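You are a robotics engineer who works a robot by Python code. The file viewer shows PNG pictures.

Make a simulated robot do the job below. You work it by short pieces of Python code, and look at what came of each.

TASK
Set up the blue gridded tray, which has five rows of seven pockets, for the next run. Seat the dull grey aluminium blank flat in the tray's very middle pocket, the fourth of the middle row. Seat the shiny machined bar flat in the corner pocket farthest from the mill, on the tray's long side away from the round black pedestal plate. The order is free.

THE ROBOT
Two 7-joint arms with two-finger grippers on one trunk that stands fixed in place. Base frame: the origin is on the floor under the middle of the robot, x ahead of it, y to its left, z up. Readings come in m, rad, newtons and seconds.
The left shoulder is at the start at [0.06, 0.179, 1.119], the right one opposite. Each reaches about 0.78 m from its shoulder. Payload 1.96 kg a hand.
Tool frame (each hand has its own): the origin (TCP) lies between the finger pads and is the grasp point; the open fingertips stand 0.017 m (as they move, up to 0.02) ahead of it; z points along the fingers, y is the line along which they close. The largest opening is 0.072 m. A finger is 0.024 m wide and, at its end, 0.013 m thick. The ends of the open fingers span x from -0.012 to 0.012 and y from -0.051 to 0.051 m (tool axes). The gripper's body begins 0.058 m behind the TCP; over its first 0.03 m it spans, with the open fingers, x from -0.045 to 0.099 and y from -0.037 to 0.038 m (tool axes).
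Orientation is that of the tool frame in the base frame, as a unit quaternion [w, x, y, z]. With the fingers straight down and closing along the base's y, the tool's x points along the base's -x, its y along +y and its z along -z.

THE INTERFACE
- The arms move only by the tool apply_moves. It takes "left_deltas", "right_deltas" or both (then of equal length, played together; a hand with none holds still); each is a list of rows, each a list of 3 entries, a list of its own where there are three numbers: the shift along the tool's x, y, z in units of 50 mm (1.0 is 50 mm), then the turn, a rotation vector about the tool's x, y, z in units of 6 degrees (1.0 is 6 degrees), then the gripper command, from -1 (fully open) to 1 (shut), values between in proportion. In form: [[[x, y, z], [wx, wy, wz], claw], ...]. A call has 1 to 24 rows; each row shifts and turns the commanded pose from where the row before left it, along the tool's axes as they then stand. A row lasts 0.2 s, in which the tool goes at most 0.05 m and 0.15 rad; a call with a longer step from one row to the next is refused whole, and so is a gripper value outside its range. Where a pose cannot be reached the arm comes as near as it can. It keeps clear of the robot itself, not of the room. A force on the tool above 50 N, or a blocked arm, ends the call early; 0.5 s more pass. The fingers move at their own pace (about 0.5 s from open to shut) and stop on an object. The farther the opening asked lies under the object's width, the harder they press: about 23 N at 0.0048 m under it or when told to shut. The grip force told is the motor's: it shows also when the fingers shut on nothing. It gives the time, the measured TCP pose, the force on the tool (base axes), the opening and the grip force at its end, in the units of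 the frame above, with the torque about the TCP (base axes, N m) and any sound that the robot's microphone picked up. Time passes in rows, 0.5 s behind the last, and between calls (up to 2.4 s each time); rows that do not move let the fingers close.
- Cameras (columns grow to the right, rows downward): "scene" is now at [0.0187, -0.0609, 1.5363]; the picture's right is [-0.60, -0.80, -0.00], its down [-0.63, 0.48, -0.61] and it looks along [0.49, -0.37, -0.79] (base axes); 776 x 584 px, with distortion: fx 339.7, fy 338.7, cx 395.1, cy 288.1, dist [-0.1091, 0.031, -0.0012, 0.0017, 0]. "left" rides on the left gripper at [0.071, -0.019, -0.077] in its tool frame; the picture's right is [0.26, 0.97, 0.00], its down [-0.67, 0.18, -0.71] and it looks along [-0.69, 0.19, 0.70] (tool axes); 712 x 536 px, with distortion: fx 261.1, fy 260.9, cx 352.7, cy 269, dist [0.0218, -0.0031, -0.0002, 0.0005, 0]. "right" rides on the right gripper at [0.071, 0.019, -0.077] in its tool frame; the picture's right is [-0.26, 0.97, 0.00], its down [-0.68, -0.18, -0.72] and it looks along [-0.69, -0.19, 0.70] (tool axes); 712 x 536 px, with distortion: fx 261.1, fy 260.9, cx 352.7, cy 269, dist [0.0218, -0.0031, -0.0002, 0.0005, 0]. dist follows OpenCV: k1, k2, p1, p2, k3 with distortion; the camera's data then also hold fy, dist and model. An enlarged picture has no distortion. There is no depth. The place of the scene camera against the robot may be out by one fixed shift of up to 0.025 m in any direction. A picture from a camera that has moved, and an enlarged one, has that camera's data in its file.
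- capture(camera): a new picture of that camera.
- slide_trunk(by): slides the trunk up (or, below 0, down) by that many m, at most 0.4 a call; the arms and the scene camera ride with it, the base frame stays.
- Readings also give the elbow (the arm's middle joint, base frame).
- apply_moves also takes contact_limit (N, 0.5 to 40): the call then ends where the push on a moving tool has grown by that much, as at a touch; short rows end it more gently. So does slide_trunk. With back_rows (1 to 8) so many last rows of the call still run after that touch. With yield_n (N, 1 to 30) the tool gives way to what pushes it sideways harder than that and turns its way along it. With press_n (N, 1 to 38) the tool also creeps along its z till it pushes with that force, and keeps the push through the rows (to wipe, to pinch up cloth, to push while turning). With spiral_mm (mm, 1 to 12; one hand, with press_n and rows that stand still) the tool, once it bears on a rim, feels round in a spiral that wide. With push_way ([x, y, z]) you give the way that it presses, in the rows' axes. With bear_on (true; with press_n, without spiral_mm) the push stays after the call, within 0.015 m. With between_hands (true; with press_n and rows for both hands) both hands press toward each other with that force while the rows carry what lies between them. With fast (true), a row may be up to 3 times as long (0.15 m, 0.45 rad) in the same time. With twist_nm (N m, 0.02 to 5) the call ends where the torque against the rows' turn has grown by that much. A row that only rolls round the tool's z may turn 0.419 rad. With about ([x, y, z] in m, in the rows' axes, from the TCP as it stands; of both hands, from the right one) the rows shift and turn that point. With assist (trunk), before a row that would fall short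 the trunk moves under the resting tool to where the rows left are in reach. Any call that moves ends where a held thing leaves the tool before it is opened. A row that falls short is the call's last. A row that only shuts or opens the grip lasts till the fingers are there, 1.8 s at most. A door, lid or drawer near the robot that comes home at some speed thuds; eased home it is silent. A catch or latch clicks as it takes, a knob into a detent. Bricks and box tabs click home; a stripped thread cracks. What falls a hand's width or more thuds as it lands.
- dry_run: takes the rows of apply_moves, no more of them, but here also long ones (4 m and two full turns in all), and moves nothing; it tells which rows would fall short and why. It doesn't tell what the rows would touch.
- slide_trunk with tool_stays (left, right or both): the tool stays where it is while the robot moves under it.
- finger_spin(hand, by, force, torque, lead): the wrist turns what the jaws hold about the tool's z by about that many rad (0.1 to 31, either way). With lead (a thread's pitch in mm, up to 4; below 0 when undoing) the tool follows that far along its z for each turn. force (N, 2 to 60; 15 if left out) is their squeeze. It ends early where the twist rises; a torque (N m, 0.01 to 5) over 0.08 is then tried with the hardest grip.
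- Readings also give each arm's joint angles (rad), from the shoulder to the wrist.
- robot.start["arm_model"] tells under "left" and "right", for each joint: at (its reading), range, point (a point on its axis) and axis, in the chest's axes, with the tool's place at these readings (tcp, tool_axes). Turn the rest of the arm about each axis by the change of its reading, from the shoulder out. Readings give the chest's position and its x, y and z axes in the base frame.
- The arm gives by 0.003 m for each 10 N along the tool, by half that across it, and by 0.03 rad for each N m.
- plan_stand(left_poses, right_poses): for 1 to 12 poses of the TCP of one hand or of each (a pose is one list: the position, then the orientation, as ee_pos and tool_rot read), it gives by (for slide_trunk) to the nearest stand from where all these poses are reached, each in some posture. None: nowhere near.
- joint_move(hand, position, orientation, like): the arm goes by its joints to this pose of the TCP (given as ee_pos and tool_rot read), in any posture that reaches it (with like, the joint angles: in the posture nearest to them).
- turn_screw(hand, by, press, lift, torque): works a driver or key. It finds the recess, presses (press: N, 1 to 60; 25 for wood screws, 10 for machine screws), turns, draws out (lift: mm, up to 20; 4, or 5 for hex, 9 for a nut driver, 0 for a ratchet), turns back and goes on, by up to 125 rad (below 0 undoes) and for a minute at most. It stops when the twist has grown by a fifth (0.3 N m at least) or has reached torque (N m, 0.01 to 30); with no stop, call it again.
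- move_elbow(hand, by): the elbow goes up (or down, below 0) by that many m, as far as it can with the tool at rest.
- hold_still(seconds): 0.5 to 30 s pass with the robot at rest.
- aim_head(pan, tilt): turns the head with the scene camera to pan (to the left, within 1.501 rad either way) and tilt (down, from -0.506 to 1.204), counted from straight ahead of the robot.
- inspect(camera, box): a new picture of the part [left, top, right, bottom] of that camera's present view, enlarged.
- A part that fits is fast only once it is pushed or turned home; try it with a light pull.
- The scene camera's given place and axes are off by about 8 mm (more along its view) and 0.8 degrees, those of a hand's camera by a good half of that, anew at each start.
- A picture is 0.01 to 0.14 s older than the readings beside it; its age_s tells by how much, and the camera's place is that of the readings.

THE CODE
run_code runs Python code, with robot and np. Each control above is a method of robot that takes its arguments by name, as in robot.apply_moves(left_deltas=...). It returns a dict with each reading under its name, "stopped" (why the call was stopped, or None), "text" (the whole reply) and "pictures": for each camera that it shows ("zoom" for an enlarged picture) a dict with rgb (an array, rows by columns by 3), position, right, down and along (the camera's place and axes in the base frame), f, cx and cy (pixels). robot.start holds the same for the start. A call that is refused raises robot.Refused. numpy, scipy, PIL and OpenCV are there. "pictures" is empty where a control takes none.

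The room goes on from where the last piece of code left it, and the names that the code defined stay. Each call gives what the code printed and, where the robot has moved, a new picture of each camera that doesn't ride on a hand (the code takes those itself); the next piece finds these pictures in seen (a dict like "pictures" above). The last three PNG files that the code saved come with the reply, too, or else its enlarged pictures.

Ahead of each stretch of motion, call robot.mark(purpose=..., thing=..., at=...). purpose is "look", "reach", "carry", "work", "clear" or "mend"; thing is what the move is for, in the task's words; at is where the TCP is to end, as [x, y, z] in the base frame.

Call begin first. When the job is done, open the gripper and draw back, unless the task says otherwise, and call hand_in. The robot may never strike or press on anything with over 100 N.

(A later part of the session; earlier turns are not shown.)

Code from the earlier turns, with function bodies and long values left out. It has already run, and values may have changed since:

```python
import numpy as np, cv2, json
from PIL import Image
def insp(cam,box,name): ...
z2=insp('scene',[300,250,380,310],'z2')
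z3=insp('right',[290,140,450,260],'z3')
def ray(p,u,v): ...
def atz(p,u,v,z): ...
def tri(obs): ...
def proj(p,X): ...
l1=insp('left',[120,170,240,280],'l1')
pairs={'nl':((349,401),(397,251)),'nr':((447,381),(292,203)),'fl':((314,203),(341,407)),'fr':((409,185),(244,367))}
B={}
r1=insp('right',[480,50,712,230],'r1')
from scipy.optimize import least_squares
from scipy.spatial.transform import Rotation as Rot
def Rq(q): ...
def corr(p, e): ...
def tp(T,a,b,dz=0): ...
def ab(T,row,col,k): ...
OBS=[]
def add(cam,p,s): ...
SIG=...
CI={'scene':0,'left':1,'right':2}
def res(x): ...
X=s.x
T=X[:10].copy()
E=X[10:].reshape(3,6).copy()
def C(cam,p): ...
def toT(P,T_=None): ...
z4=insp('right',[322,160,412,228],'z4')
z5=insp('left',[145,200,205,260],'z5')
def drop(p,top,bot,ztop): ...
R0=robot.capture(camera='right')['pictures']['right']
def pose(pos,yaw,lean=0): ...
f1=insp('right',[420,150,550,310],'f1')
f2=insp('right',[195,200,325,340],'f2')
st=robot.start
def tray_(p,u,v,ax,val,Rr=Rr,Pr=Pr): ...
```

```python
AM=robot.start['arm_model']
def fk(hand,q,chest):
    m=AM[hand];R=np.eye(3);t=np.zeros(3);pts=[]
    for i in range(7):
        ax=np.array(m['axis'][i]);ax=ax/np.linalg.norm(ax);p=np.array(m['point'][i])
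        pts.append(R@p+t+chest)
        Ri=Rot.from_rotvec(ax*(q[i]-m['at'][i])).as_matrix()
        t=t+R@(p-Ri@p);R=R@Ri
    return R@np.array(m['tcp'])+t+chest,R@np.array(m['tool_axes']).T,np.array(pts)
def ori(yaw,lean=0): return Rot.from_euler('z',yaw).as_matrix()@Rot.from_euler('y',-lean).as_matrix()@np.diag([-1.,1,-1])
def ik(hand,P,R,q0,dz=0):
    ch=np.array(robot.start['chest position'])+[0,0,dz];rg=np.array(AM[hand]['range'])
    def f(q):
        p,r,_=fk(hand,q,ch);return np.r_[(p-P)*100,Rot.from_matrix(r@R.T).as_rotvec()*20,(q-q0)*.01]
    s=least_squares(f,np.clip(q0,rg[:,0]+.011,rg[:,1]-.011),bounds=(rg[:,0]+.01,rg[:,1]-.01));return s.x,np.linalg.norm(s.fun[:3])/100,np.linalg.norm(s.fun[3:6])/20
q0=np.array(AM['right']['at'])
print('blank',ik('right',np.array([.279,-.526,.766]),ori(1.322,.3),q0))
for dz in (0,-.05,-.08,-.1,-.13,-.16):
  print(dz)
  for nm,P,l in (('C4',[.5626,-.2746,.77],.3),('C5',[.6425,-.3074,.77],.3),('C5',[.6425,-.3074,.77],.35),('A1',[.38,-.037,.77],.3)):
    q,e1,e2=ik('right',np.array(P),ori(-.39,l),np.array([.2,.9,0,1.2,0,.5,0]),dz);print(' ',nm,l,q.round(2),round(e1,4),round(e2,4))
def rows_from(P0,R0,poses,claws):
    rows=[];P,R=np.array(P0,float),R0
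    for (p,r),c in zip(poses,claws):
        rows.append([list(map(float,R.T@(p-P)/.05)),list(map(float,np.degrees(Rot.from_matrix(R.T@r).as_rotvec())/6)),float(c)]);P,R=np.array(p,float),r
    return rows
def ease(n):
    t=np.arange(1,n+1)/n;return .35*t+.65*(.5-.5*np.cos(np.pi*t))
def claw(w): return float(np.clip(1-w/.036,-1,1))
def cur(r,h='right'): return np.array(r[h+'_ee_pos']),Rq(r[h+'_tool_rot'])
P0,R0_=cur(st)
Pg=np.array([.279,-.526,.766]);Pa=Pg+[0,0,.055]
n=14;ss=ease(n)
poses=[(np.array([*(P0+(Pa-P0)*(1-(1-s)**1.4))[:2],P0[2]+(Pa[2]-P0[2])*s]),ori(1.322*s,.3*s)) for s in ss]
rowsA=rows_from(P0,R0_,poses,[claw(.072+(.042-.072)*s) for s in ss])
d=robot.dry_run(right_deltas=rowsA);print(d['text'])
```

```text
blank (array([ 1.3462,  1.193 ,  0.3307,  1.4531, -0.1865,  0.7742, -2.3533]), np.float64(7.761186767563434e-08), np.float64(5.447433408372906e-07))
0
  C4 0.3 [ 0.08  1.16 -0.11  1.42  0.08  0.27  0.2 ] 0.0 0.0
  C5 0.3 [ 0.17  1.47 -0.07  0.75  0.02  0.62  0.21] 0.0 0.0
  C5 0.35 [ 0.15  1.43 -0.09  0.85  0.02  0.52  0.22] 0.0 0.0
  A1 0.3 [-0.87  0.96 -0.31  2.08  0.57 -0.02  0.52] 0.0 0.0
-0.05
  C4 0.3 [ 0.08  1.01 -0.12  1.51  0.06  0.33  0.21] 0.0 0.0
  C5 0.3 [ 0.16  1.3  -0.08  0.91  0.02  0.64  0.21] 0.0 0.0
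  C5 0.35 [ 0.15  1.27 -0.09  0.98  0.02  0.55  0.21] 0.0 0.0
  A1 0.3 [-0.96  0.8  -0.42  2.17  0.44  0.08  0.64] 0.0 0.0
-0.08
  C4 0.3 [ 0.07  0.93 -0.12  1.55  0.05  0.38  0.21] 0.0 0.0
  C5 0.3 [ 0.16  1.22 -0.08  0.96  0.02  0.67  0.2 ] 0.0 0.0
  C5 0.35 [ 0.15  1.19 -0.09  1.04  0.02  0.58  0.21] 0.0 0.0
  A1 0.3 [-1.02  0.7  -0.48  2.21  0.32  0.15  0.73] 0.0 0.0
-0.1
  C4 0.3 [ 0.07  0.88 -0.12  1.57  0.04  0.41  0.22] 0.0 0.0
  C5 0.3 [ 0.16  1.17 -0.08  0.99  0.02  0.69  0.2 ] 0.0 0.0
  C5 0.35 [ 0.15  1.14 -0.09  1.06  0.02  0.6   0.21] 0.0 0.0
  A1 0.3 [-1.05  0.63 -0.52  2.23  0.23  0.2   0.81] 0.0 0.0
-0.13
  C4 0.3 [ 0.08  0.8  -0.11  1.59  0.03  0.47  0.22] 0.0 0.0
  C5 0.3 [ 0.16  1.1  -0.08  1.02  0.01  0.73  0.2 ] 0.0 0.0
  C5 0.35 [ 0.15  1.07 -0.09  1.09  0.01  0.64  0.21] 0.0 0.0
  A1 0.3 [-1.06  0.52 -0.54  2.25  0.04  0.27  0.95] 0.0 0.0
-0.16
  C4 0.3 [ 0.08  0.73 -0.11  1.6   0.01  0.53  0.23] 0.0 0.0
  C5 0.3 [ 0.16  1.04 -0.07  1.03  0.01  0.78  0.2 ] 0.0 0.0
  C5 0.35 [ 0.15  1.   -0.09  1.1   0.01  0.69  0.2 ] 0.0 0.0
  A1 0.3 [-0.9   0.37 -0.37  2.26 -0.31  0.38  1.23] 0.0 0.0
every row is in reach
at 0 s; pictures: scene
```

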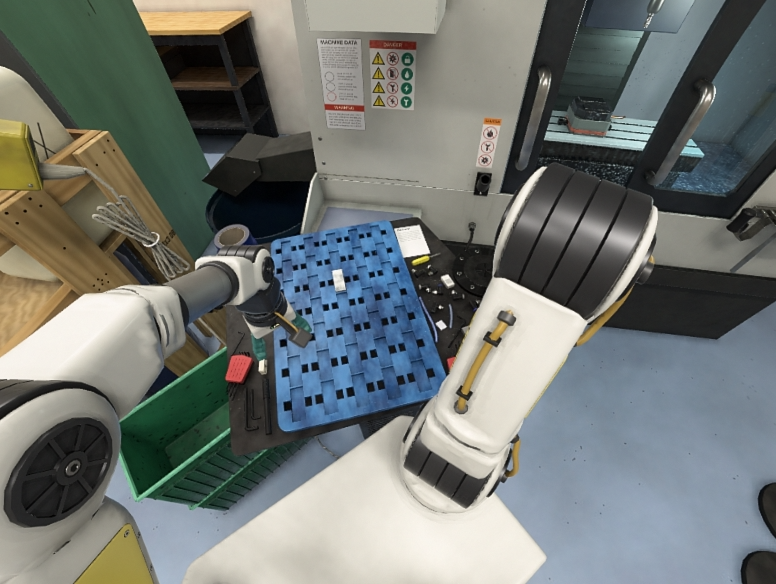

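```python
PL,RL=cur(st,'left')
def full(l):
    seq=[(Pa,ori(1.322,l)),(Pg,ori(1.322,l)),(Pa,ori(1.322,l)),([.45,-.38,.85],ori(.4,l)),([.5626,-.2746,.82],ori(-.39,l)),([.5626,-.2746,.768],ori(-.39,l)),([.5626,-.2746,.80],ori(-.39,l)),([.6425,-.3074,.80],ori(-.39,l)),([.6425,-.3074,.768],ori(-.39,l)),([.6425,-.3074,.81],ori(-.39,l)),([.38,-.037,.81],ori(-.39,l)),([.38,-.037,.768],ori(-.39,l)),([.36,-.06,.88],ori(-.39,l))]
    rr=rows_from(P0,R0_,[(np.array(p),r) for p,r in seq],[0]*len(seq))
    ll=rows_from(PL,RL,[(np.array([.38,.2,1.0071]),RL)]*len(seq),[-1]*len(seq))
    return robot.dry_run(right_deltas=rr,left_deltas=ll)['text']
for l in (.25,.3,.35): print(l,full(l))
L0=robot.capture(camera='left')['pictures']['left']
S0=robot.start['pictures']['scene']
# rough distances of things on the left
for nm,(u,v) in {'yellowbox':(30,160),'wood':(100,140),'wood low':(215,330),'cable':(150,240)}.items():
    print(nm,[atz(C('scene',S0),u,v,z).round(2) for z in (1.1,.9,.7,.4)])
w=insp('scene',[0,60,300,400],'w')
```

```text
0.25 every row is in reach
0.3 every row is in reach
0.35 every row is in reach
yellowbox [array([1.25, 0.27, 1.1 ]), array([1.81, 0.42, 0.9 ]), array([2.37, 0.58, 0.7 ]), array([3.21, 0.81, 0.4 ])]
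wood [array([1.24, 0.09, 1.1 ]), array([1.8 , 0.17, 0.9 ]), array([2.36, 0.24, 0.7 ]), array([3.19, 0.36, 0.4 ])]
wood low [array([0.4, 0. , 1.1]), array([0.57, 0.04, 0.9 ]), array([0.75, 0.07, 0.7 ]), array([1.  , 0.12, 0.4 ])]
cable [array([0.69, 0.05, 1.1 ]), array([0.99, 0.1 , 0.9 ]), array([1.29, 0.16, 0.7 ]), array([1.75, 0.24, 0.4 ])]
at 0 s; pictures: scene, w.png
```

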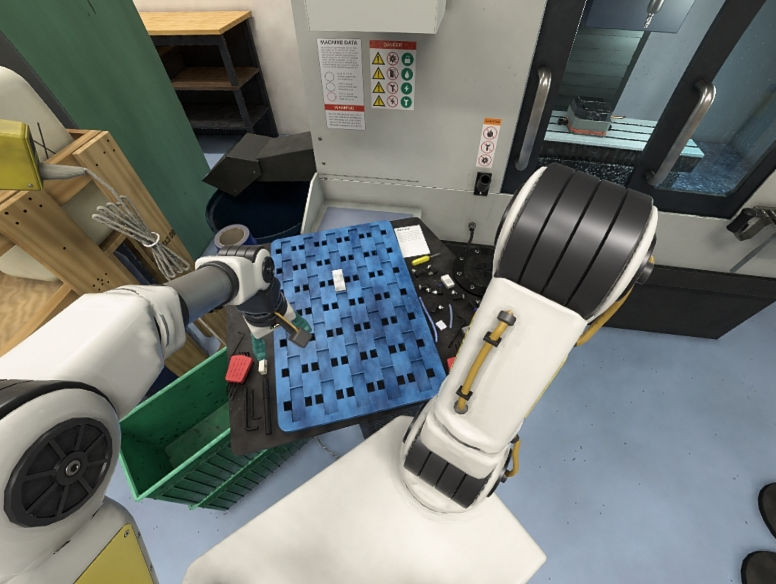

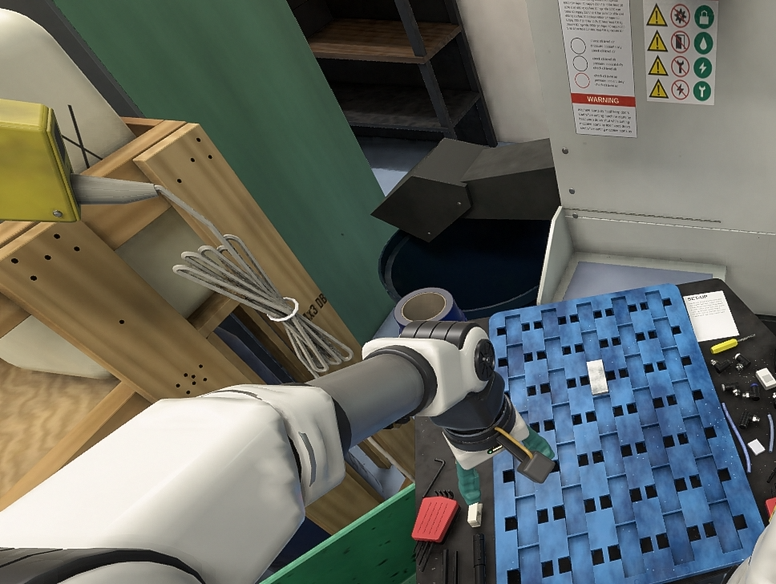

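```python
PLe=np.array([.37,.19,1.0071])
rowsL=rows_from(PL,RL,[(PL+(PLe-PL)*s,RL) for s in ss],[-1]*n)
print(robot.dry_run(right_deltas=rowsA,left_deltas=rowsL)['text'])
robot.mark(purpose='reach',thing='dull grey aluminium blank',at=[float(v) for v in Pa])
r=robot.apply_moves(right_deltas=rowsA,left_deltas=rowsL);print(r['text'])
P,R=cur(r);print(P-Pa,Rot.from_matrix(R@ori(1.322,.3).T).as_rotvec())
rA=r
RA=robot.capture(camera='right')['pictures']['right'];Image.fromarray(RA['rgb']).save('ra.png')
```

```text
every row is in reach
time: 4.5
left_ee_pos: [0.3683, 0.1896, 1.0088]
left_tool_rot: [0.0, 0.0, 1.0, 0.001]
left_contact_force: [-0.4, 0.5, -0.2]
left_moment: [-0.02, 0.03, 0.01]
left_opening: 0.0718
left_finger_force: 0.1
left_joint angles: [-0.129, 0.079, -0.176, 2.243, 0.017, 0.822, -0.058]
left_elbow: [0.1174, 0.1758, 1.3873]
right_ee_pos: [0.2795, -0.5261, 0.8228]
right_tool_rot: [0.117, -0.605, 0.782, 0.092]
right_contact_force: [-0.1, -0.2, -0.4]
right_moment: [-0.03, -0.03, -0.04]
right_opening: 0.0422
right_finger_force: 0.1
right_joint angles: [1.325, 1.002, 0.297, 1.566, -0.082, 0.831, -2.388]
right_elbow: [0.1299, -0.4136, 1.2365]
left joints allow a turn about the tool's z of: [2.967, -2.967]
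right joints allow a turn about the tool's z of: [5.934, -0.873]
trunk travel left (down, up): [-0.664, 0.326]
chest position: [0.0011, -0.002, 1.1185]
chest axes: [[1.0, 0.0, -0.001], [0.0, 1.0, 0.0013], [0.001, -0.0013, 1.0]]
head pan, tilt: [-0.648, 0.908]
[ 0.0005 -0.0001  0.0018] [-0.0006  0.0025 -0.0047]
at 5 s; pictures: scene, ra.png
```

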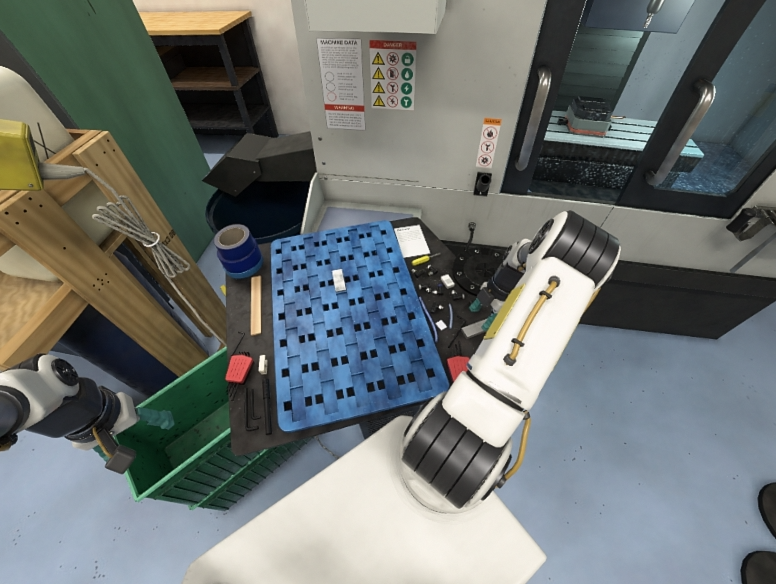

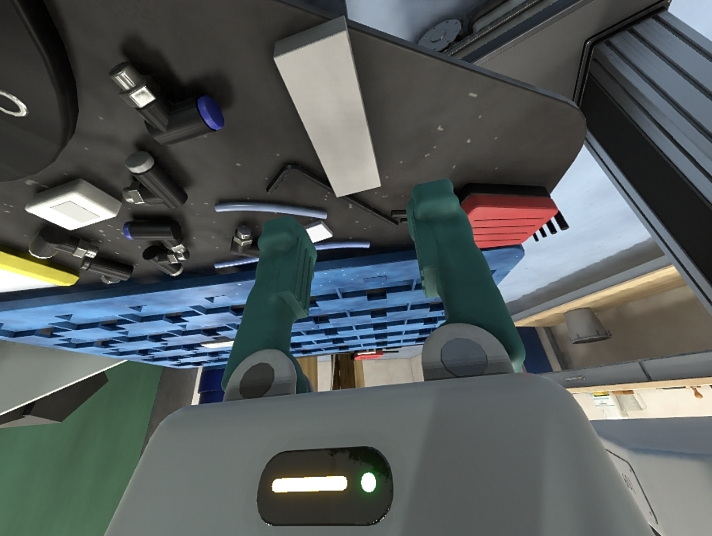

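```python
a1=insp('right',[200,5,460,205],'a1')
a2=insp('right',[300,230,450,345],'a2')
a3=insp('scene',[440,295,520,355],'a3')
```

```text
at 5 s; pictures: a1.png, a2.png, a3.png
```

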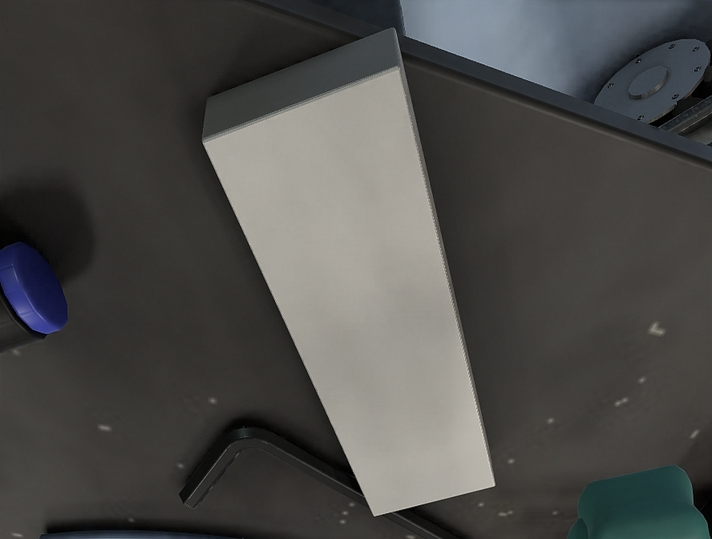

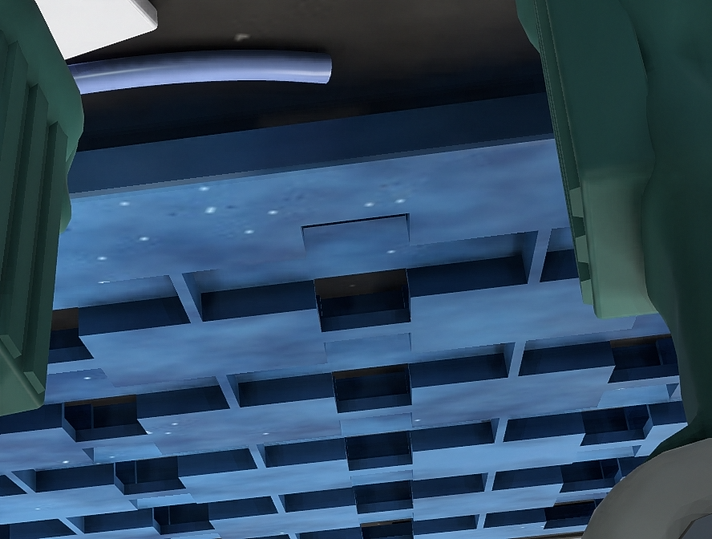

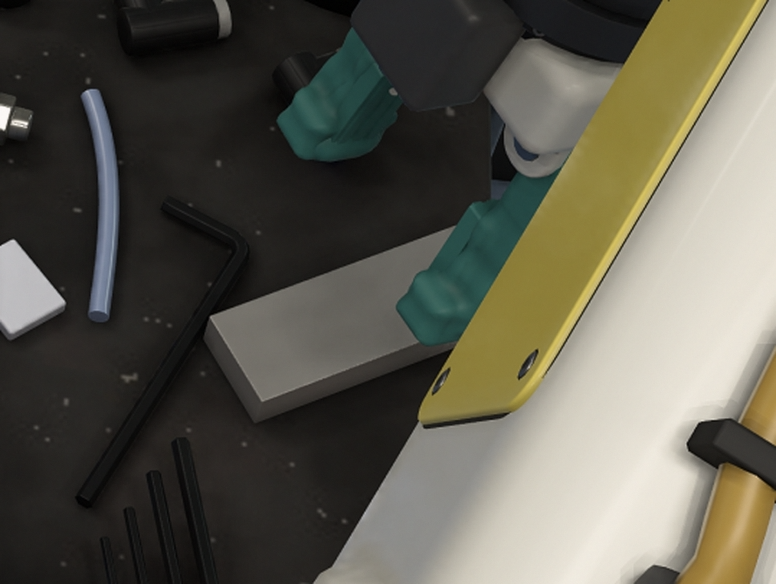

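```python
for col in (1,2,3): print(col,proj(C('right',a2),tp(T,*ab(T,'E',col,'nro'))))
add('right',a2,'E2 nro 409 213;E2 fro 302 227;E2 nlo 410 321;E2 flo 322 333;E2 fl 202 321;E2 nl 530 283;E2 fr 184 274;E2 nr 540 231;D2 nlo 411 405;D2 flo 337 413;D2 fl 239 410;D2 nl 508 378')
BOBS=[]
def addb(cam,p,L_):
    for su,sn,sz,u,v in L_: BOBS.append((cam,p,su,sn,sz,u,v))
addb('right',z4,[(-1,-1,0,87,195),(1,-1,0,574,186),(1,1,0,558,344),(-1,1,0,98,351),(-1,-1,1,90,159),(1,-1,1,568,152)])
addb('right',a1,[(-1,1,0,203,141),(-1,-1,0,400,67),(1,-1,0,494,486),(1,1,0,374,516),(-1,1,1,207,98),(-1,-1,1,395,28)])
addb('scene',a3,[(1,1,0,209,317),(1,-1,0,261,402),(1,1,1,204,338),(1,-1,1,255,422)])
def bpt(Bk,su,sn,sz):
    c,s=np.cos(Bk[3]),np.sin(Bk[3]);return Bk[:3]+su*Bk[4]/2*np.array([c,s,0])+sn*Bk[5]/2*np.array([s,-c,0])-[0,0,sz*Bk[6]]
def vkey(cam,p): return (cam,)+tuple(np.round(p['position'],3))
def fit(extra=None,xe=[]):
    keys=sorted({vkey(o[0],o[1]) for o in OBS+BOBS}|(set(extra.keys) if extra else set()))
    nv=len(keys)
    def un(x): return x[:10],x[10:28].reshape(3,6),x[28:35],dict(zip(keys,x[35:35+6*nv].reshape(nv,6))),x[35+6*nv:]
    def res(x):
        T,E,Bk,V,xe=un(x);r=[];cache={}
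        def cam_(cam,p):
            if id(p) not in cache: cache[id(p)]=corr(p,E[CI[cam]]+V[vkey(cam,p)])
            return cache[id(p)]
        for cam,p,row,col,k,u,v in OBS: r+=list((proj(cam_(cam,p),tp(T,*ab(T,row,col,k)))[0]-[u,v])/1.0)
        for cam,p,su,sn,sz,u,v in BOBS: r+=list((proj(cam_(cam,p),bpt(Bk,su,sn,sz))[0]-[u,v])/1.2)
        for c in CI: r+=list(E[CI[c]]/SIG[c])
        for k in keys: r+=list(V[k]/np.array([.0005]*3+[.002]*3))
        if extra: r+=list(extra(T,E,V,xe,cam_))
        return np.array(r)
    x0=np.r_[T,E.ravel(),Bk,np.zeros(6*nv),xe]
    s=least_squares(res,x0,x_scale=.01);sd=np.sqrt(np.diag(np.linalg.inv(s.jac.T@s.jac)))
    return un(s.x),un(sd),s
Bk=np.array([.279,-.526,.754,1.322,.08,.03,.012])
(T,E,Bk,V,_),sd,s=fit()
print(T,sd[0],E,sd[1],Bk,sd[2],V,sep='\n');print(np.round(s.fun[-110:],1),np.sqrt(np.mean(s.fun**2)))
```

```text
1 [[804.0942 156.3518]]
2 [[400.6482 205.969 ]]
3 [[ 15.1398 253.3801]]
[ 0.5595 -0.2754  0.7559 -0.3915  0.086   0.0751  0.0827  0.0316  0.0235  0.0175]
[0.0019 0.0017 0.0026 0.0037 0.0004 0.0004 0.0004 0.0002 0.0002 0.0001]
[[ 0.0029 -0.0098  0.0099 -0.0017 -0.0139 -0.0048]
 [ 0.0019  0.0006 -0.009  -0.0015 -0.005   0.0032]
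 [-0.0011 -0.0019  0.0059  0.0007 -0.0022  0.0014]]
[[0.0026 0.0027 0.0038 0.0025 0.0032 0.0037]
 [0.0018 0.0022 0.0019 0.0032 0.0033 0.0033]
 [0.001  0.0021 0.0016 0.002  0.0033 0.0028]]
[ 0.2813 -0.5262  0.7478  1.32    0.0809  0.0297  0.0122]
[0.0009 0.0011 0.0026 0.004  0.0005 0.0002 0.0002]
{('left', np.float64(0.324), np.float64(-0.1), np.float64(1.083)): array([ 0.0001,  0.    , -0.0001, -0.0002, -0.0006,  0.0004]), ('right', np.float64(0.1), np.float64(-0.49), np.float64(1.073)): array([ 0.    , -0.    ,  0.0001,  0.0011, -0.0009,  0.0003]), ('right', np.float64(0.238), np.float64(-0.608), np.float64(0.876)): array([-0.0001, -0.    , -0.    , -0.001 ,  0.0007, -0.0001]), ('scene', np.float64(0.019), np.float64(-0.061), np.float64(1.536)): array([ 0.    , -0.    ,  0.    , -0.    ,  0.0002, -0.0002]), ('scene', np.float64(0.019), np.float64(-0.06), np.float64(1.536)): array([-0.    , -0.    , -0.    ,  0.    , -0.0005,  0.0001])}
[ 2.3 -0.2 -0.2 -1.  -0.2  1.4  0.7  0.4  0.4 -0.4  0.4  1.1  0.5 -0.6  1.3  1.1 -2.5  0.6 -1.3 -0.1 -1.2 -0.3  0.   0.4  0.9  0.7  1.  -2.  -0.6
 -0.3 -0.2 -0.8  0.7  0.9  0.1  0.5  0.5 -0.3  0.5  0.1 -0.9  0.3 -0.2 -0.8 -0.1 -0.4  1.1 -0.2  0.4  0.1  0.5  1.1 -0.7 -0.4  0.4 -0.6  0.5 -0.5
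 -0.6  0.3 -0.3  0.8  0.2 -0.7  0.6 -0.1 -1.  -0.3  0.6  0.2 -2.2 -0.3 -0.8  0.5 -0.4 -0.6  1.5  0.1 -0.4  0.2  0.1  0.  -0.3 -0.1 -0.3  0.2  0.1
 -0.1  0.2  0.6 -0.4  0.2 -0.1 -0.  -0.  -0.5  0.3 -0.1  0.1 -0.   0.  -0.   0.1 -0.1 -0.1 -0.  -0.   0.  -0.2  0. ] 0.639853871771073
at 5 s; pictures: none, as the robot has not moved
```

```python
def toB(P):
    d=np.asarray(P)-Bk[:3];c,s=np.cos(Bk[3]),np.sin(Bk[3]);return np.array([c*d[0]+s*d[1],s*d[0]-c*d[1],d[2]])
for u,v in [(245,430),(290,445),(350,485),(185,497),(65,310)]: print('key/fitting (u,n)',toB(atz(C('right',a1),u,v,Bk[2]-.010)))
def go(r,Pt,Rt,n,w,via=None,**kw):
    P,R=cur(r);rv=Rot.from_matrix(Rt@R.T).as_rotvec();ss=ease(n)
    poses=[(P+(Pt-P)*s,Rot.from_rotvec(rv*s).as_matrix()@R) for s in ss]
    c=w if isinstance(w,list) else [w]*n
    r2=robot.apply_moves(right_deltas=rows_from(P,R,poses,c),**kw)
    P2,R2=cur(r2)
    print('t',r2['time'],'stopped',r2['stopped'],'pos',P2,'err',P2-Pt,Rot.from_matrix(R2@Rt.T).as_rotvec(),'F',r2['right_contact_force'],'M',r2['right_moment'],'open',r2['right_opening'],r2['right_finger_force'])
    return r2
Rg=ori(Bk[3],.3);Pg=np.array([Bk[0],Bk[1],.7595])
robot.mark(purpose='reach',thing='dull grey aluminium blank',at=[float(v) for v in Pg])
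r=go(rA,Pg+[0,0,.018],Rg,4,claw(.042))
b1=insp('right',[200,50,500,275],'b1')
b2=insp('scene',[440,295,520,355],'b2')
```

```text
key/fitting (u,n) [ 0.015   0.0365 -0.01  ]
key/fitting (u,n) [ 0.0221  0.0288 -0.01  ]
key/fitting (u,n) [ 0.0381  0.0199 -0.01  ]
key/fitting (u,n) [ 0.0285  0.0593 -0.01  ]
key/fitting (u,n) [-0.0201  0.0553 -0.01  ]
t 5.7 stopped None pos [ 0.2825 -0.5259  0.7779] err [0.0012 0.0003 0.0004] [-0.0032 -0.0057  0.0061] F [-0.3, -0.1, -0.2] M [0.0, 0.03, 0.03] open 0.0422 0.1
at 6 s; pictures: scene, b1.png, b2.png
```

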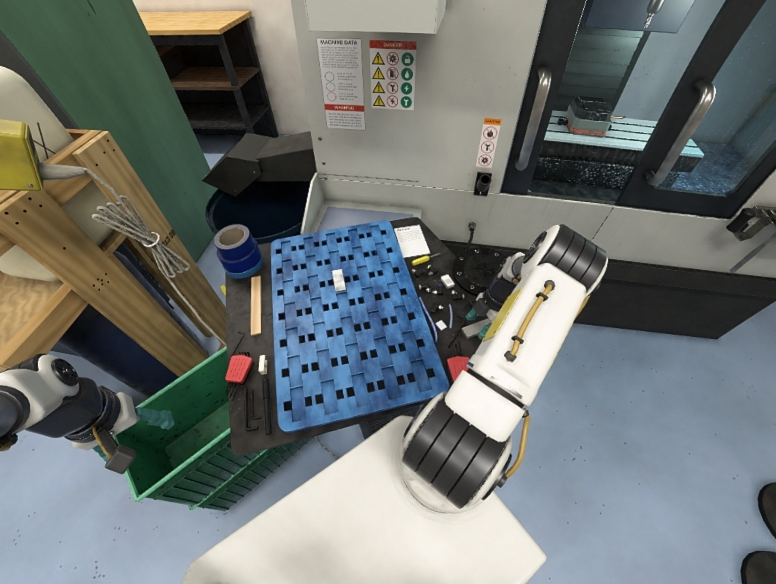

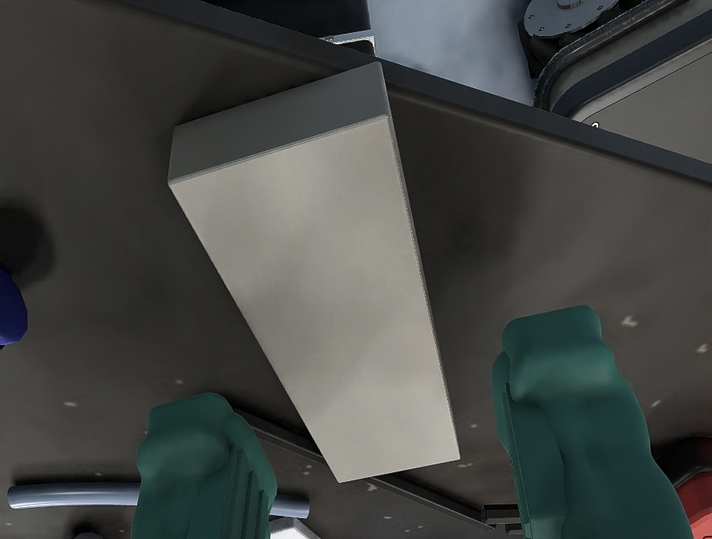

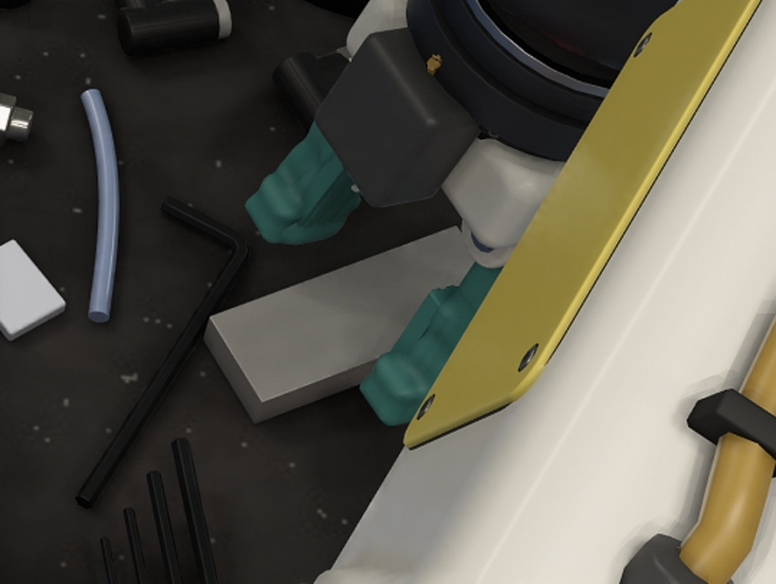

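```python
addb('right',b1,[(-1,1,0,168,184),(-1,-1,0,387,117),(1,-1,0,459,459),(1,1,0,338,483),(-1,1,1,174,126),(-1,-1,1,380,61)])
(T,E,Bk,V,_),sd,s=fit()
print(T,sd[0],E,sd[1],Bk,sd[2],sep='\n');print([v for v in V.values()]);print(np.sqrt(np.mean(s.fun**2)))
P,R=cur(r)
print('TCP in blank frame',toB(P))
img=b1['rgb'].copy();pc=C('right',b1)
for sy in(-1,1):
    for zt in (.017,.02):
        pts=[P+R@np.array([x,sy*y,zt]) for x,y in[(.012,.0231),(.012,.0361),(-.012,.0361),(-.012,.0231)]]
        cv2.polylines(img,[proj(pc,pts).round().astype(np.int32)],True,(255,0,0) if zt<.018 else (255,255,0),1)
Image.fromarray(img).save('o.png')
```

```text
[ 0.5603 -0.275   0.7554 -0.3916  0.0862  0.0753  0.0828  0.0317  0.0236  0.0176]
[0.0017 0.0016 0.0025 0.0037 0.0004 0.0003 0.0003 0.0002 0.0002 0.0001]
[[ 0.0024 -0.01    0.0084 -0.0018 -0.014  -0.0047]
 [ 0.0026  0.001  -0.0088 -0.0017 -0.005   0.0033]
 [-0.0013 -0.0022  0.0057  0.0001 -0.0014  0.0012]]
[[0.0025 0.0027 0.0033 0.0025 0.0032 0.0037]
 [0.0017 0.0021 0.0019 0.0032 0.0033 0.0033]
 [0.001  0.0021 0.0016 0.0019 0.0032 0.0027]]
[ 0.2815 -0.5262  0.7471  1.3189  0.081   0.0297  0.0124]
[0.0008 0.001  0.0025 0.0039 0.0004 0.0002 0.0002]
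[array([ 0.0001,  0.    , -0.0001, -0.0002, -0.0006,  0.0004]), array([ 0.    , -0.0001,  0.0001,  0.0013, -0.0014,  0.0009]), array([-0.0002, -0.0001,  0.0001, -0.0005, -0.0002,  0.0002]), array([ 0.0001,  0.0001, -0.0001, -0.0008,  0.0014, -0.001 ]), array([ 0.    , -0.    ,  0.    , -0.    ,  0.0003, -0.0002]), array([-0.    , -0.    , -0.    , -0.    , -0.0006,  0.0001])]
0.640749731961837
TCP in blank frame [0.0006 0.0009 0.0308]
at 6 s; pictures: o.png
```

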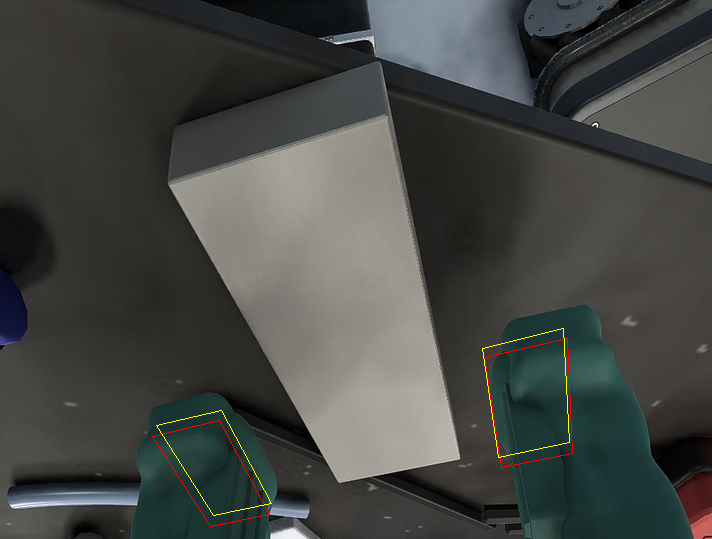

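```python
def steps(r,shifts,c,Rt=None,**kw):
    P,R=cur(r);poses=[];p=P.copy();m=len(shifts)
    rv=np.zeros(3) if Rt is None else Rot.from_matrix(Rt@R.T).as_rotvec()
    for i,d in enumerate(shifts):
        p=p+np.array(d);poses.append((p.copy(),Rot.from_rotvec(rv*min(1,(i+1)/min(m,2))).as_matrix()@R))
    c=c if isinstance(c,list) else [c]*m
    r2=robot.apply_moves(right_deltas=rows_from(P,R,poses,c),**kw)
    P2,R2=cur(r2)
    print('t',r2['time'],'stopped',r2['stopped'],'pos',P2,'err',P2-p,Rot.from_matrix(R2@poses[-1][1].T).as_rotvec(),'F',r2['right_contact_force'],'M',r2['right_moment'],'open',r2['right_opening'],r2['right_finger_force'])
    return r2
r=steps(r,[[-.0002,-.0002,-.004]]*3+[[0,0,-.0015]]*6,claw(.042),Rt=ori(Bk[3],.3),contact_limit=3)
print(r['text'])
c1=insp('right',[200,70,500,295],'c1')
```

```text
t 8.0 stopped stopped in row 9 (right hand): the force on the tool changed by as much as was asked; the commanded pose now lies on the row's line, as far along as the tool got pos [ 0.28   -0.5265  0.7613] err [-0.0019  0.      0.0044] [ 0.001   0.0038 -0.0014] F [0.8, 0.4, 0.1] M [-0.01, -0.02, -0.03] open 0.0422 0.1
time: 8.0
left_ee_pos: [0.3683, 0.1897, 1.0088]
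left_tool_rot: [0.0, 0.0, 1.0, 0.001]
left_contact_force: [0.5, -0.6, -0.6]
left_moment: [0.01, -0.01, -0.01]
left_opening: 0.0718
left_finger_force: 0.1
left_joint angles: [-0.131, 0.079, -0.176, 2.243, 0.017, 0.822, -0.058]
left_elbow: [0.1165, 0.1745, 1.3862]
right_ee_pos: [0.28, -0.5265, 0.7613]
right_tool_rot: [0.117, -0.605, 0.782, 0.093]
right_contact_force: [0.8, 0.4, 0.1]
right_moment: [-0.01, -0.02, -0.03]
right_opening: 0.0422
right_finger_force: 0.1
right_joint angles: [1.304, 1.19, 0.272, 1.449, -0.106, 0.764, -2.4]
right_elbow: [0.1379, -0.4306, 1.1877]
right joints allow a turn about the tool's z of: [5.934, -1.047]
trunk travel left (down, up): [-0.664, 0.326]
chest position: [0.0011, -0.0019, 1.1184]
chest axes: [[1.0, 0.0, -0.0009], [0.0, 1.0, 0.0012], [0.0009, -0.0012, 1.0]]
head pan, tilt: [-0.648, 0.908]
stopped in row 9 (right hand): the force on the tool changed by as much as was asked; the commanded pose now lies on the row's line, as far along as the tool got
at 8 s; pictures: scene, c1.png
```

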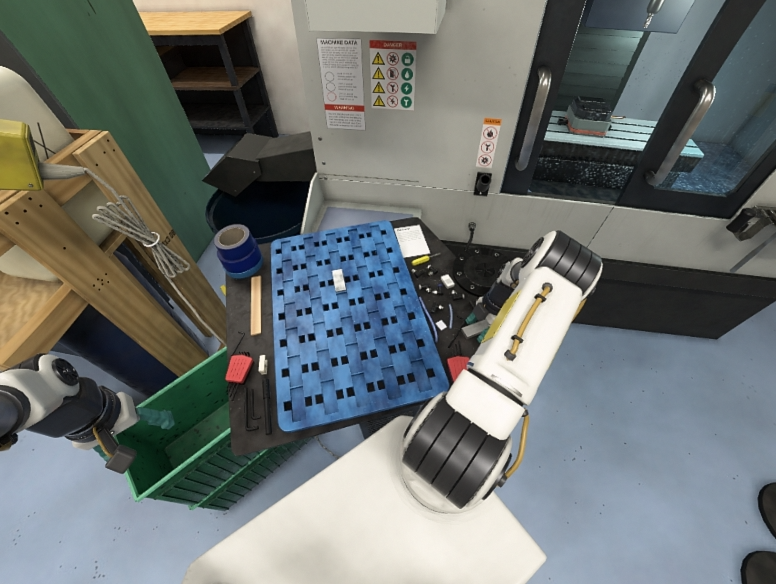

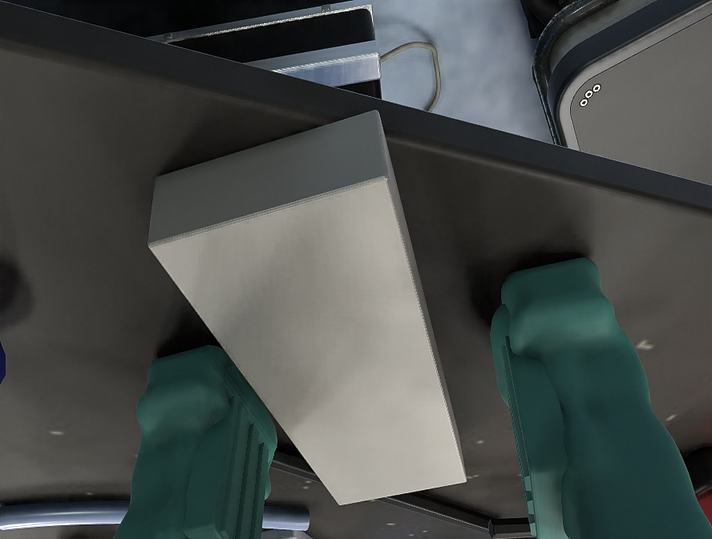

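```python
addb('right',c1,[(-1,1,0,148,246),(-1,-1,0,387,178),(1,-1,0,466,482),(1,1,0,340,505),(-1,1,1,156,177),(-1,-1,1,378,110)])
_fit_src=None
def fit(extra=None,xe=[],ekeys=()):
    keys=sorted({vkey(o[0],o[1]) for o in OBS+BOBS}|set(ekeys))
    nv=len(keys)
    def un(x): return x[:10],x[10:28].reshape(3,6),x[28:35],dict(zip(keys,x[35:35+6*nv].reshape(nv,6))),x[35+6*nv:]
    G={}
    for o in OBS: G.setdefault(id(o[1]),[]).append(o)
    def res(x):
        T,E,Bk,V,xe=un(x);r=[];cache={}
        def cam_(cam,p):
            if id(p) not in cache: cache[id(p)]=corr(p,E[CI[cam]]+V[vkey(cam,p)])
            return cache[id(p)]
        for g in G.values():
            A=np.array([ab(T,o[2],o[3],o[4]) for o in g])
            r+=list((proj(cam_(g[0][0],g[0][1]),tp(T,A[:,0],A[:,1]))-np.array([o[5:7] for o in g])).ravel())
        for cam,p,su,sn,sz,u,v in BOBS: r+=list((proj(cam_(cam,p),bpt(Bk,su,sn,sz))[0]-[u,v])/1.2)
        r.append((Bk[2]-Bk[6]-.7385)/.0012)
        for c in CI: r+=list(E[CI[c]]/SIG[c])
        for k in keys: r+=list(V[k]/np.array([.0005]*3+[.002]*3))
        if extra: r+=list(extra(T,E,V,xe,cam_))
        return np.array(r)
    x0=np.r_[T,E.ravel(),Bk,np.zeros(6*nv),xe]
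    s=least_squares(res,x0,x_scale=.01);sd=np.sqrt(np.diag(np.linalg.inv(s.jac.T@s.jac)))
    return un(s.x),un(sd),s
(T,E,Bk,V,_),sd,s=fit()
print(T,sd[0],E,Bk,sd[2],sep='\n');print(np.sqrt(np.mean(s.fun**2)))
P,R=cur(r);d=toB(P);print('TCP in blank',d)
sh=Bk[:3]-P;sh[2]=.0015;sh[:2]=np.clip(sh[:2],-.003,.003);print(sh)
r=steps(r,[sh,[0,0,0],[0,0,0],[0,0,0]],[claw(.042),1,1,1]);rG=r
d1=insp('right',[200,70,500,295],'d1')
```

```text
[ 0.5598 -0.2754  0.7584 -0.3907  0.086   0.075   0.0826  0.0316  0.0235  0.0175]
[0.0015 0.0015 0.0012 0.0037 0.0003 0.0003 0.0003 0.0002 0.0002 0.0001]
[[ 0.0031 -0.0116  0.009  -0.0018 -0.0145 -0.0053]
 [ 0.0015  0.0022 -0.0103 -0.0018 -0.0046  0.0027]
 [-0.0011  0.0001  0.005  -0.0004 -0.0008  0.0003]]
[ 0.282  -0.5261  0.7502  1.3198  0.0807  0.0296  0.0124]
[0.0008 0.0009 0.0011 0.0039 0.0003 0.0002 0.0002]
0.6400094066659675
TCP in blank [-0.0009 -0.0019  0.0111]
[0.002  0.0004 0.0015]
t 9.3 stopped None pos [ 0.2808 -0.526   0.7614] err [-0.0012  0.0001 -0.0014] [0.0019 0.004  0.0007] F [0.9, -0.4, 1.9] M [-0.02, 0.04, 0.03] open 0.0302 22.8
at 9 s; pictures: scene, d1.png
```

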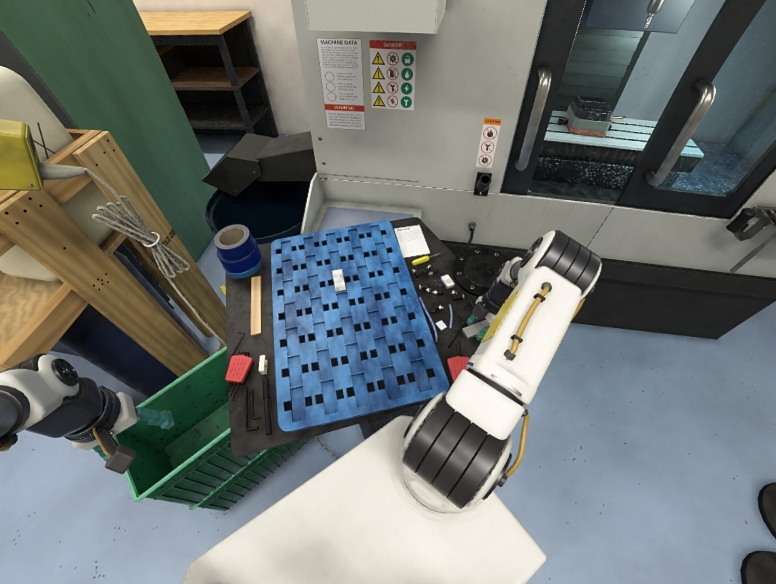

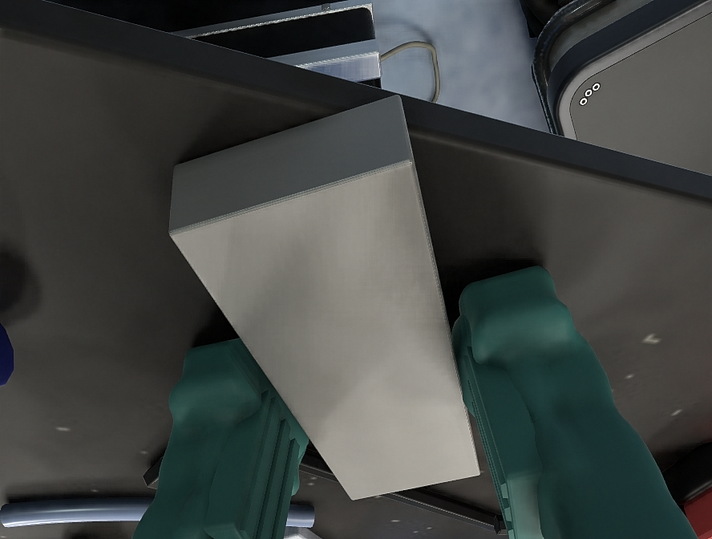

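```python
def bez(Ps,s):
    Ps=[np.array(p,float) for p in Ps]
    while len(Ps)>1: Ps=[a+(b-a)*s for a,b in zip(Ps[:-1],Ps[1:])]
    return Ps[0]
def sm(x): x=np.clip(x,0,1);return x*x*(3-2*x)
P,R=cur(rG)
C4=tp(T,0,0);Pe=np.array([C4[0],C4[1],.803])
n=20;ss=ease(n)
y0=np.arctan2(-R[1,0],-R[0,0])
def tn(s): x=np.clip((s-.08)/.87,0,1);return x
poses=[(bez([P,P+[0,0,.06],P+[0.02,0.02,.11],Pe+[-.04,-.03,.05],Pe+[0,0,.02],Pe],s),ori(y0+(T[3]-y0)*tn(s),.3)) for s in ss]
rows=rows_from(P,R,poses,[1]*n)
print(np.array([p for p,_ in poses]));print(max(np.linalg.norm(x[0]) for x in rows),max(np.linalg.norm(x[1]) for x in rows)*np.pi/30)
d=robot.dry_run(right_deltas=rows)['text'];print(d)
assert 'every row' in d
robot.mark(purpose='carry',thing='dull grey aluminium blank',at=[float(C4[0]),float(C4[1]),.7745])
r=robot.apply_moves(right_deltas=rows);print(r['text'])
P2,R2=cur(r);print(P2-Pe,Rot.from_matrix(R2@poses[-1][1].T).as_rotvec())
E1=robot.capture(camera='right')['pictures']['right'];Image.fromarray(E1['rgb']).save('e0.png')
e1=insp('right',[200,70,500,295],'e1')
```

```text
[[ 0.2809 -0.5259  0.7678]
 [ 0.2815 -0.5253  0.7763]
 [ 0.2834 -0.5235  0.7866]
 [ 0.2876 -0.5196  0.7981]
 [ 0.2955 -0.5122  0.8099]
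 [ 0.3084 -0.5002  0.8212]
 [ 0.3272 -0.4829  0.8309]
 [ 0.3518 -0.4603  0.8384]
 [ 0.3814 -0.4334  0.843 ]
 [ 0.414  -0.4038  0.8447]
 [ 0.4471 -0.3741  0.8436]
 [ 0.478  -0.3464  0.8401]
 [ 0.5046 -0.3229  0.8351]
 [ 0.5255 -0.3045  0.8292]
 [ 0.5406 -0.2915  0.8231]
 [ 0.5503 -0.2832  0.8174]
 [ 0.5559 -0.2786  0.8124]
 [ 0.5586 -0.2764  0.8083]
 [ 0.5596 -0.2756  0.8052]
 [ 0.5598 -0.2754  0.803 ]]
0.8901367556349316 0.13404037271416874
every row is in reach
time: 14.1
left_ee_pos: [0.3684, 0.1915, 1.0094]
left_tool_rot: [0.0, 0.0, 1.0, 0.001]
left_contact_force: [0.2, 0.5, -0.8]
left_moment: [0.01, 0.0, -0.02]
left_opening: 0.0718
left_finger_force: 0.2
left_joint angles: [-0.131, 0.075, -0.176, 2.246, 0.016, 0.822, -0.056]
left_elbow: [0.1135, 0.176, 1.3857]
right_ee_pos: [0.559, -0.2755, 0.805]
right_tool_rot: [0.151, 0.192, 0.969, -0.03]
right_contact_force: [0.1, 0.4, -2.1]
right_moment: [-0.01, 0.01, 0.01]
right_opening: 0.0302
right_finger_force: 22.4
right_joint angles: [-0.077, 1.07, -0.319, 1.522, 0.581, 0.323, -0.18]
right_elbow: [0.312, -0.1675, 1.2197]
right joints allow a turn about the tool's z of: [3.491, -4.014]
trunk travel left (down, up): [-0.664, 0.326]
chest position: [0.0018, -0.001, 1.1189]
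chest axes: [[1.0, 0.0, -0.002], [0.0, 1.0, 0.0002], [0.002, -0.0002, 1.0]]
head pan, tilt: [-0.648, 0.908]
[-0.0008 -0.0001  0.002 ] [-0.0037 -0.0085 -0.0005]
at 14 s; pictures: scene, e0.png, e1.png
```

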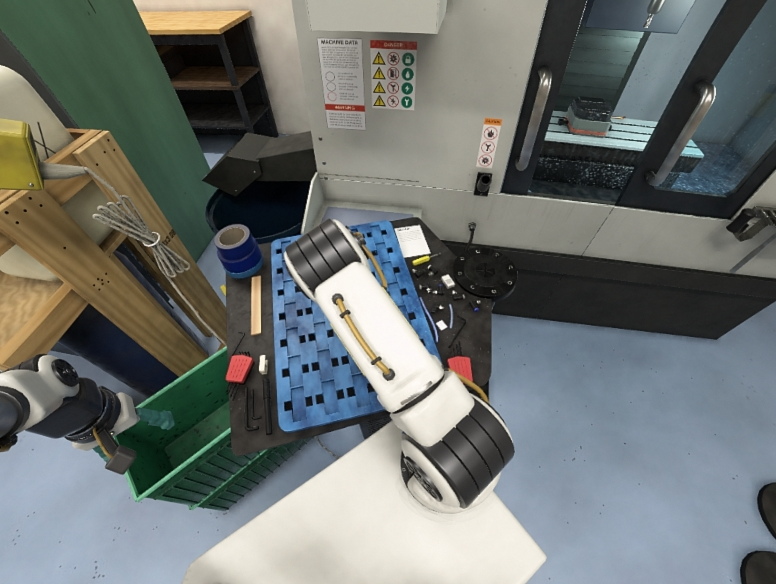

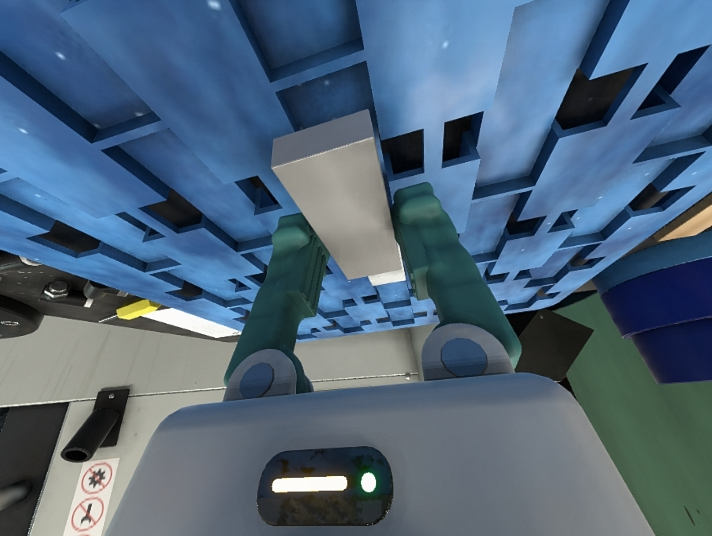

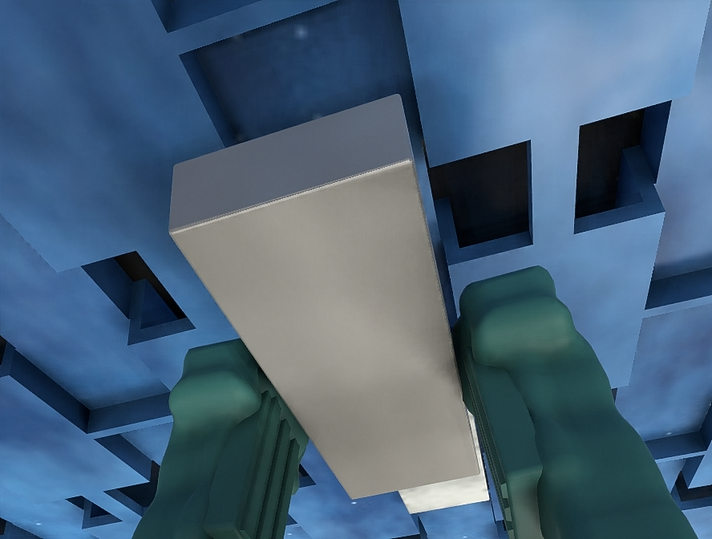

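```python
rE=r
e2=insp('right',[230,20,500,223],'e2')
e3=insp('right',[60,70,300,251],'e3')
e4=insp('right',[450,30,700,218],'e4')
def lab(p,cam='right',e=None):
    pc=C(cam,p) if e is None else corr(p,e);out=[]
    for row in 'ABCDE':
        for col in range(1,8):
            for k in ('nl','nr','fl','fr','nlo','flo','nro','fro'):
                X_=tp(T,*ab(T,row,col,k))
                if (X_-pc['position'])@pc['along']<.02: continue
                u,v=proj(pc,X_)[0]
                if 0<u<712 and 0<v<536: out.append(f'{row}{col} {k} {u:.0f} {v:.0f}')
    return out
for p in (e2,e3,e4): print([x for x in lab(p) if x[1] in '345' and x[0] in 'BCD'])
```

```text
['B4 fr 632 476', 'B4 nro 558 272', 'B4 fro 552 391', 'B5 nr 630 486', 'C3 fl 339 78', 'C3 fr 91 164', 'C4 nl 346 110', 'C4 nr 106 192', 'C4 fl 428 521', 'C4 nlo 501 288', 'C4 flo 504 403', 'C4 nro 103 399', 'C4 fro 165 487', 'C5 nl 430 530', 'D4 nlo 59 411', 'D4 flo 127 496']
['C3 fr 602 36', 'C4 nr 618 67', 'C4 nro 615 301', 'C4 fro 686 401', 'D3 fl 274 150', 'D3 fr 69 222', 'D4 nl 299 175', 'D4 nr 98 243', 'D4 fl 636 516', 'D4 nlo 565 315', 'D4 flo 642 412', 'D4 nro 210 414', 'D4 fro 328 490', 'D5 nl 644 524']
['B4 fl 243 447', 'B4 fr 64 487', 'B4 nlo 554 105', 'B4 flo 442 279', 'B5 nl 237 460', 'B5 nr 62 498', 'B5 nlo 279 533']
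at 14 s; pictures: e2.png, e3.png, e4.png
```

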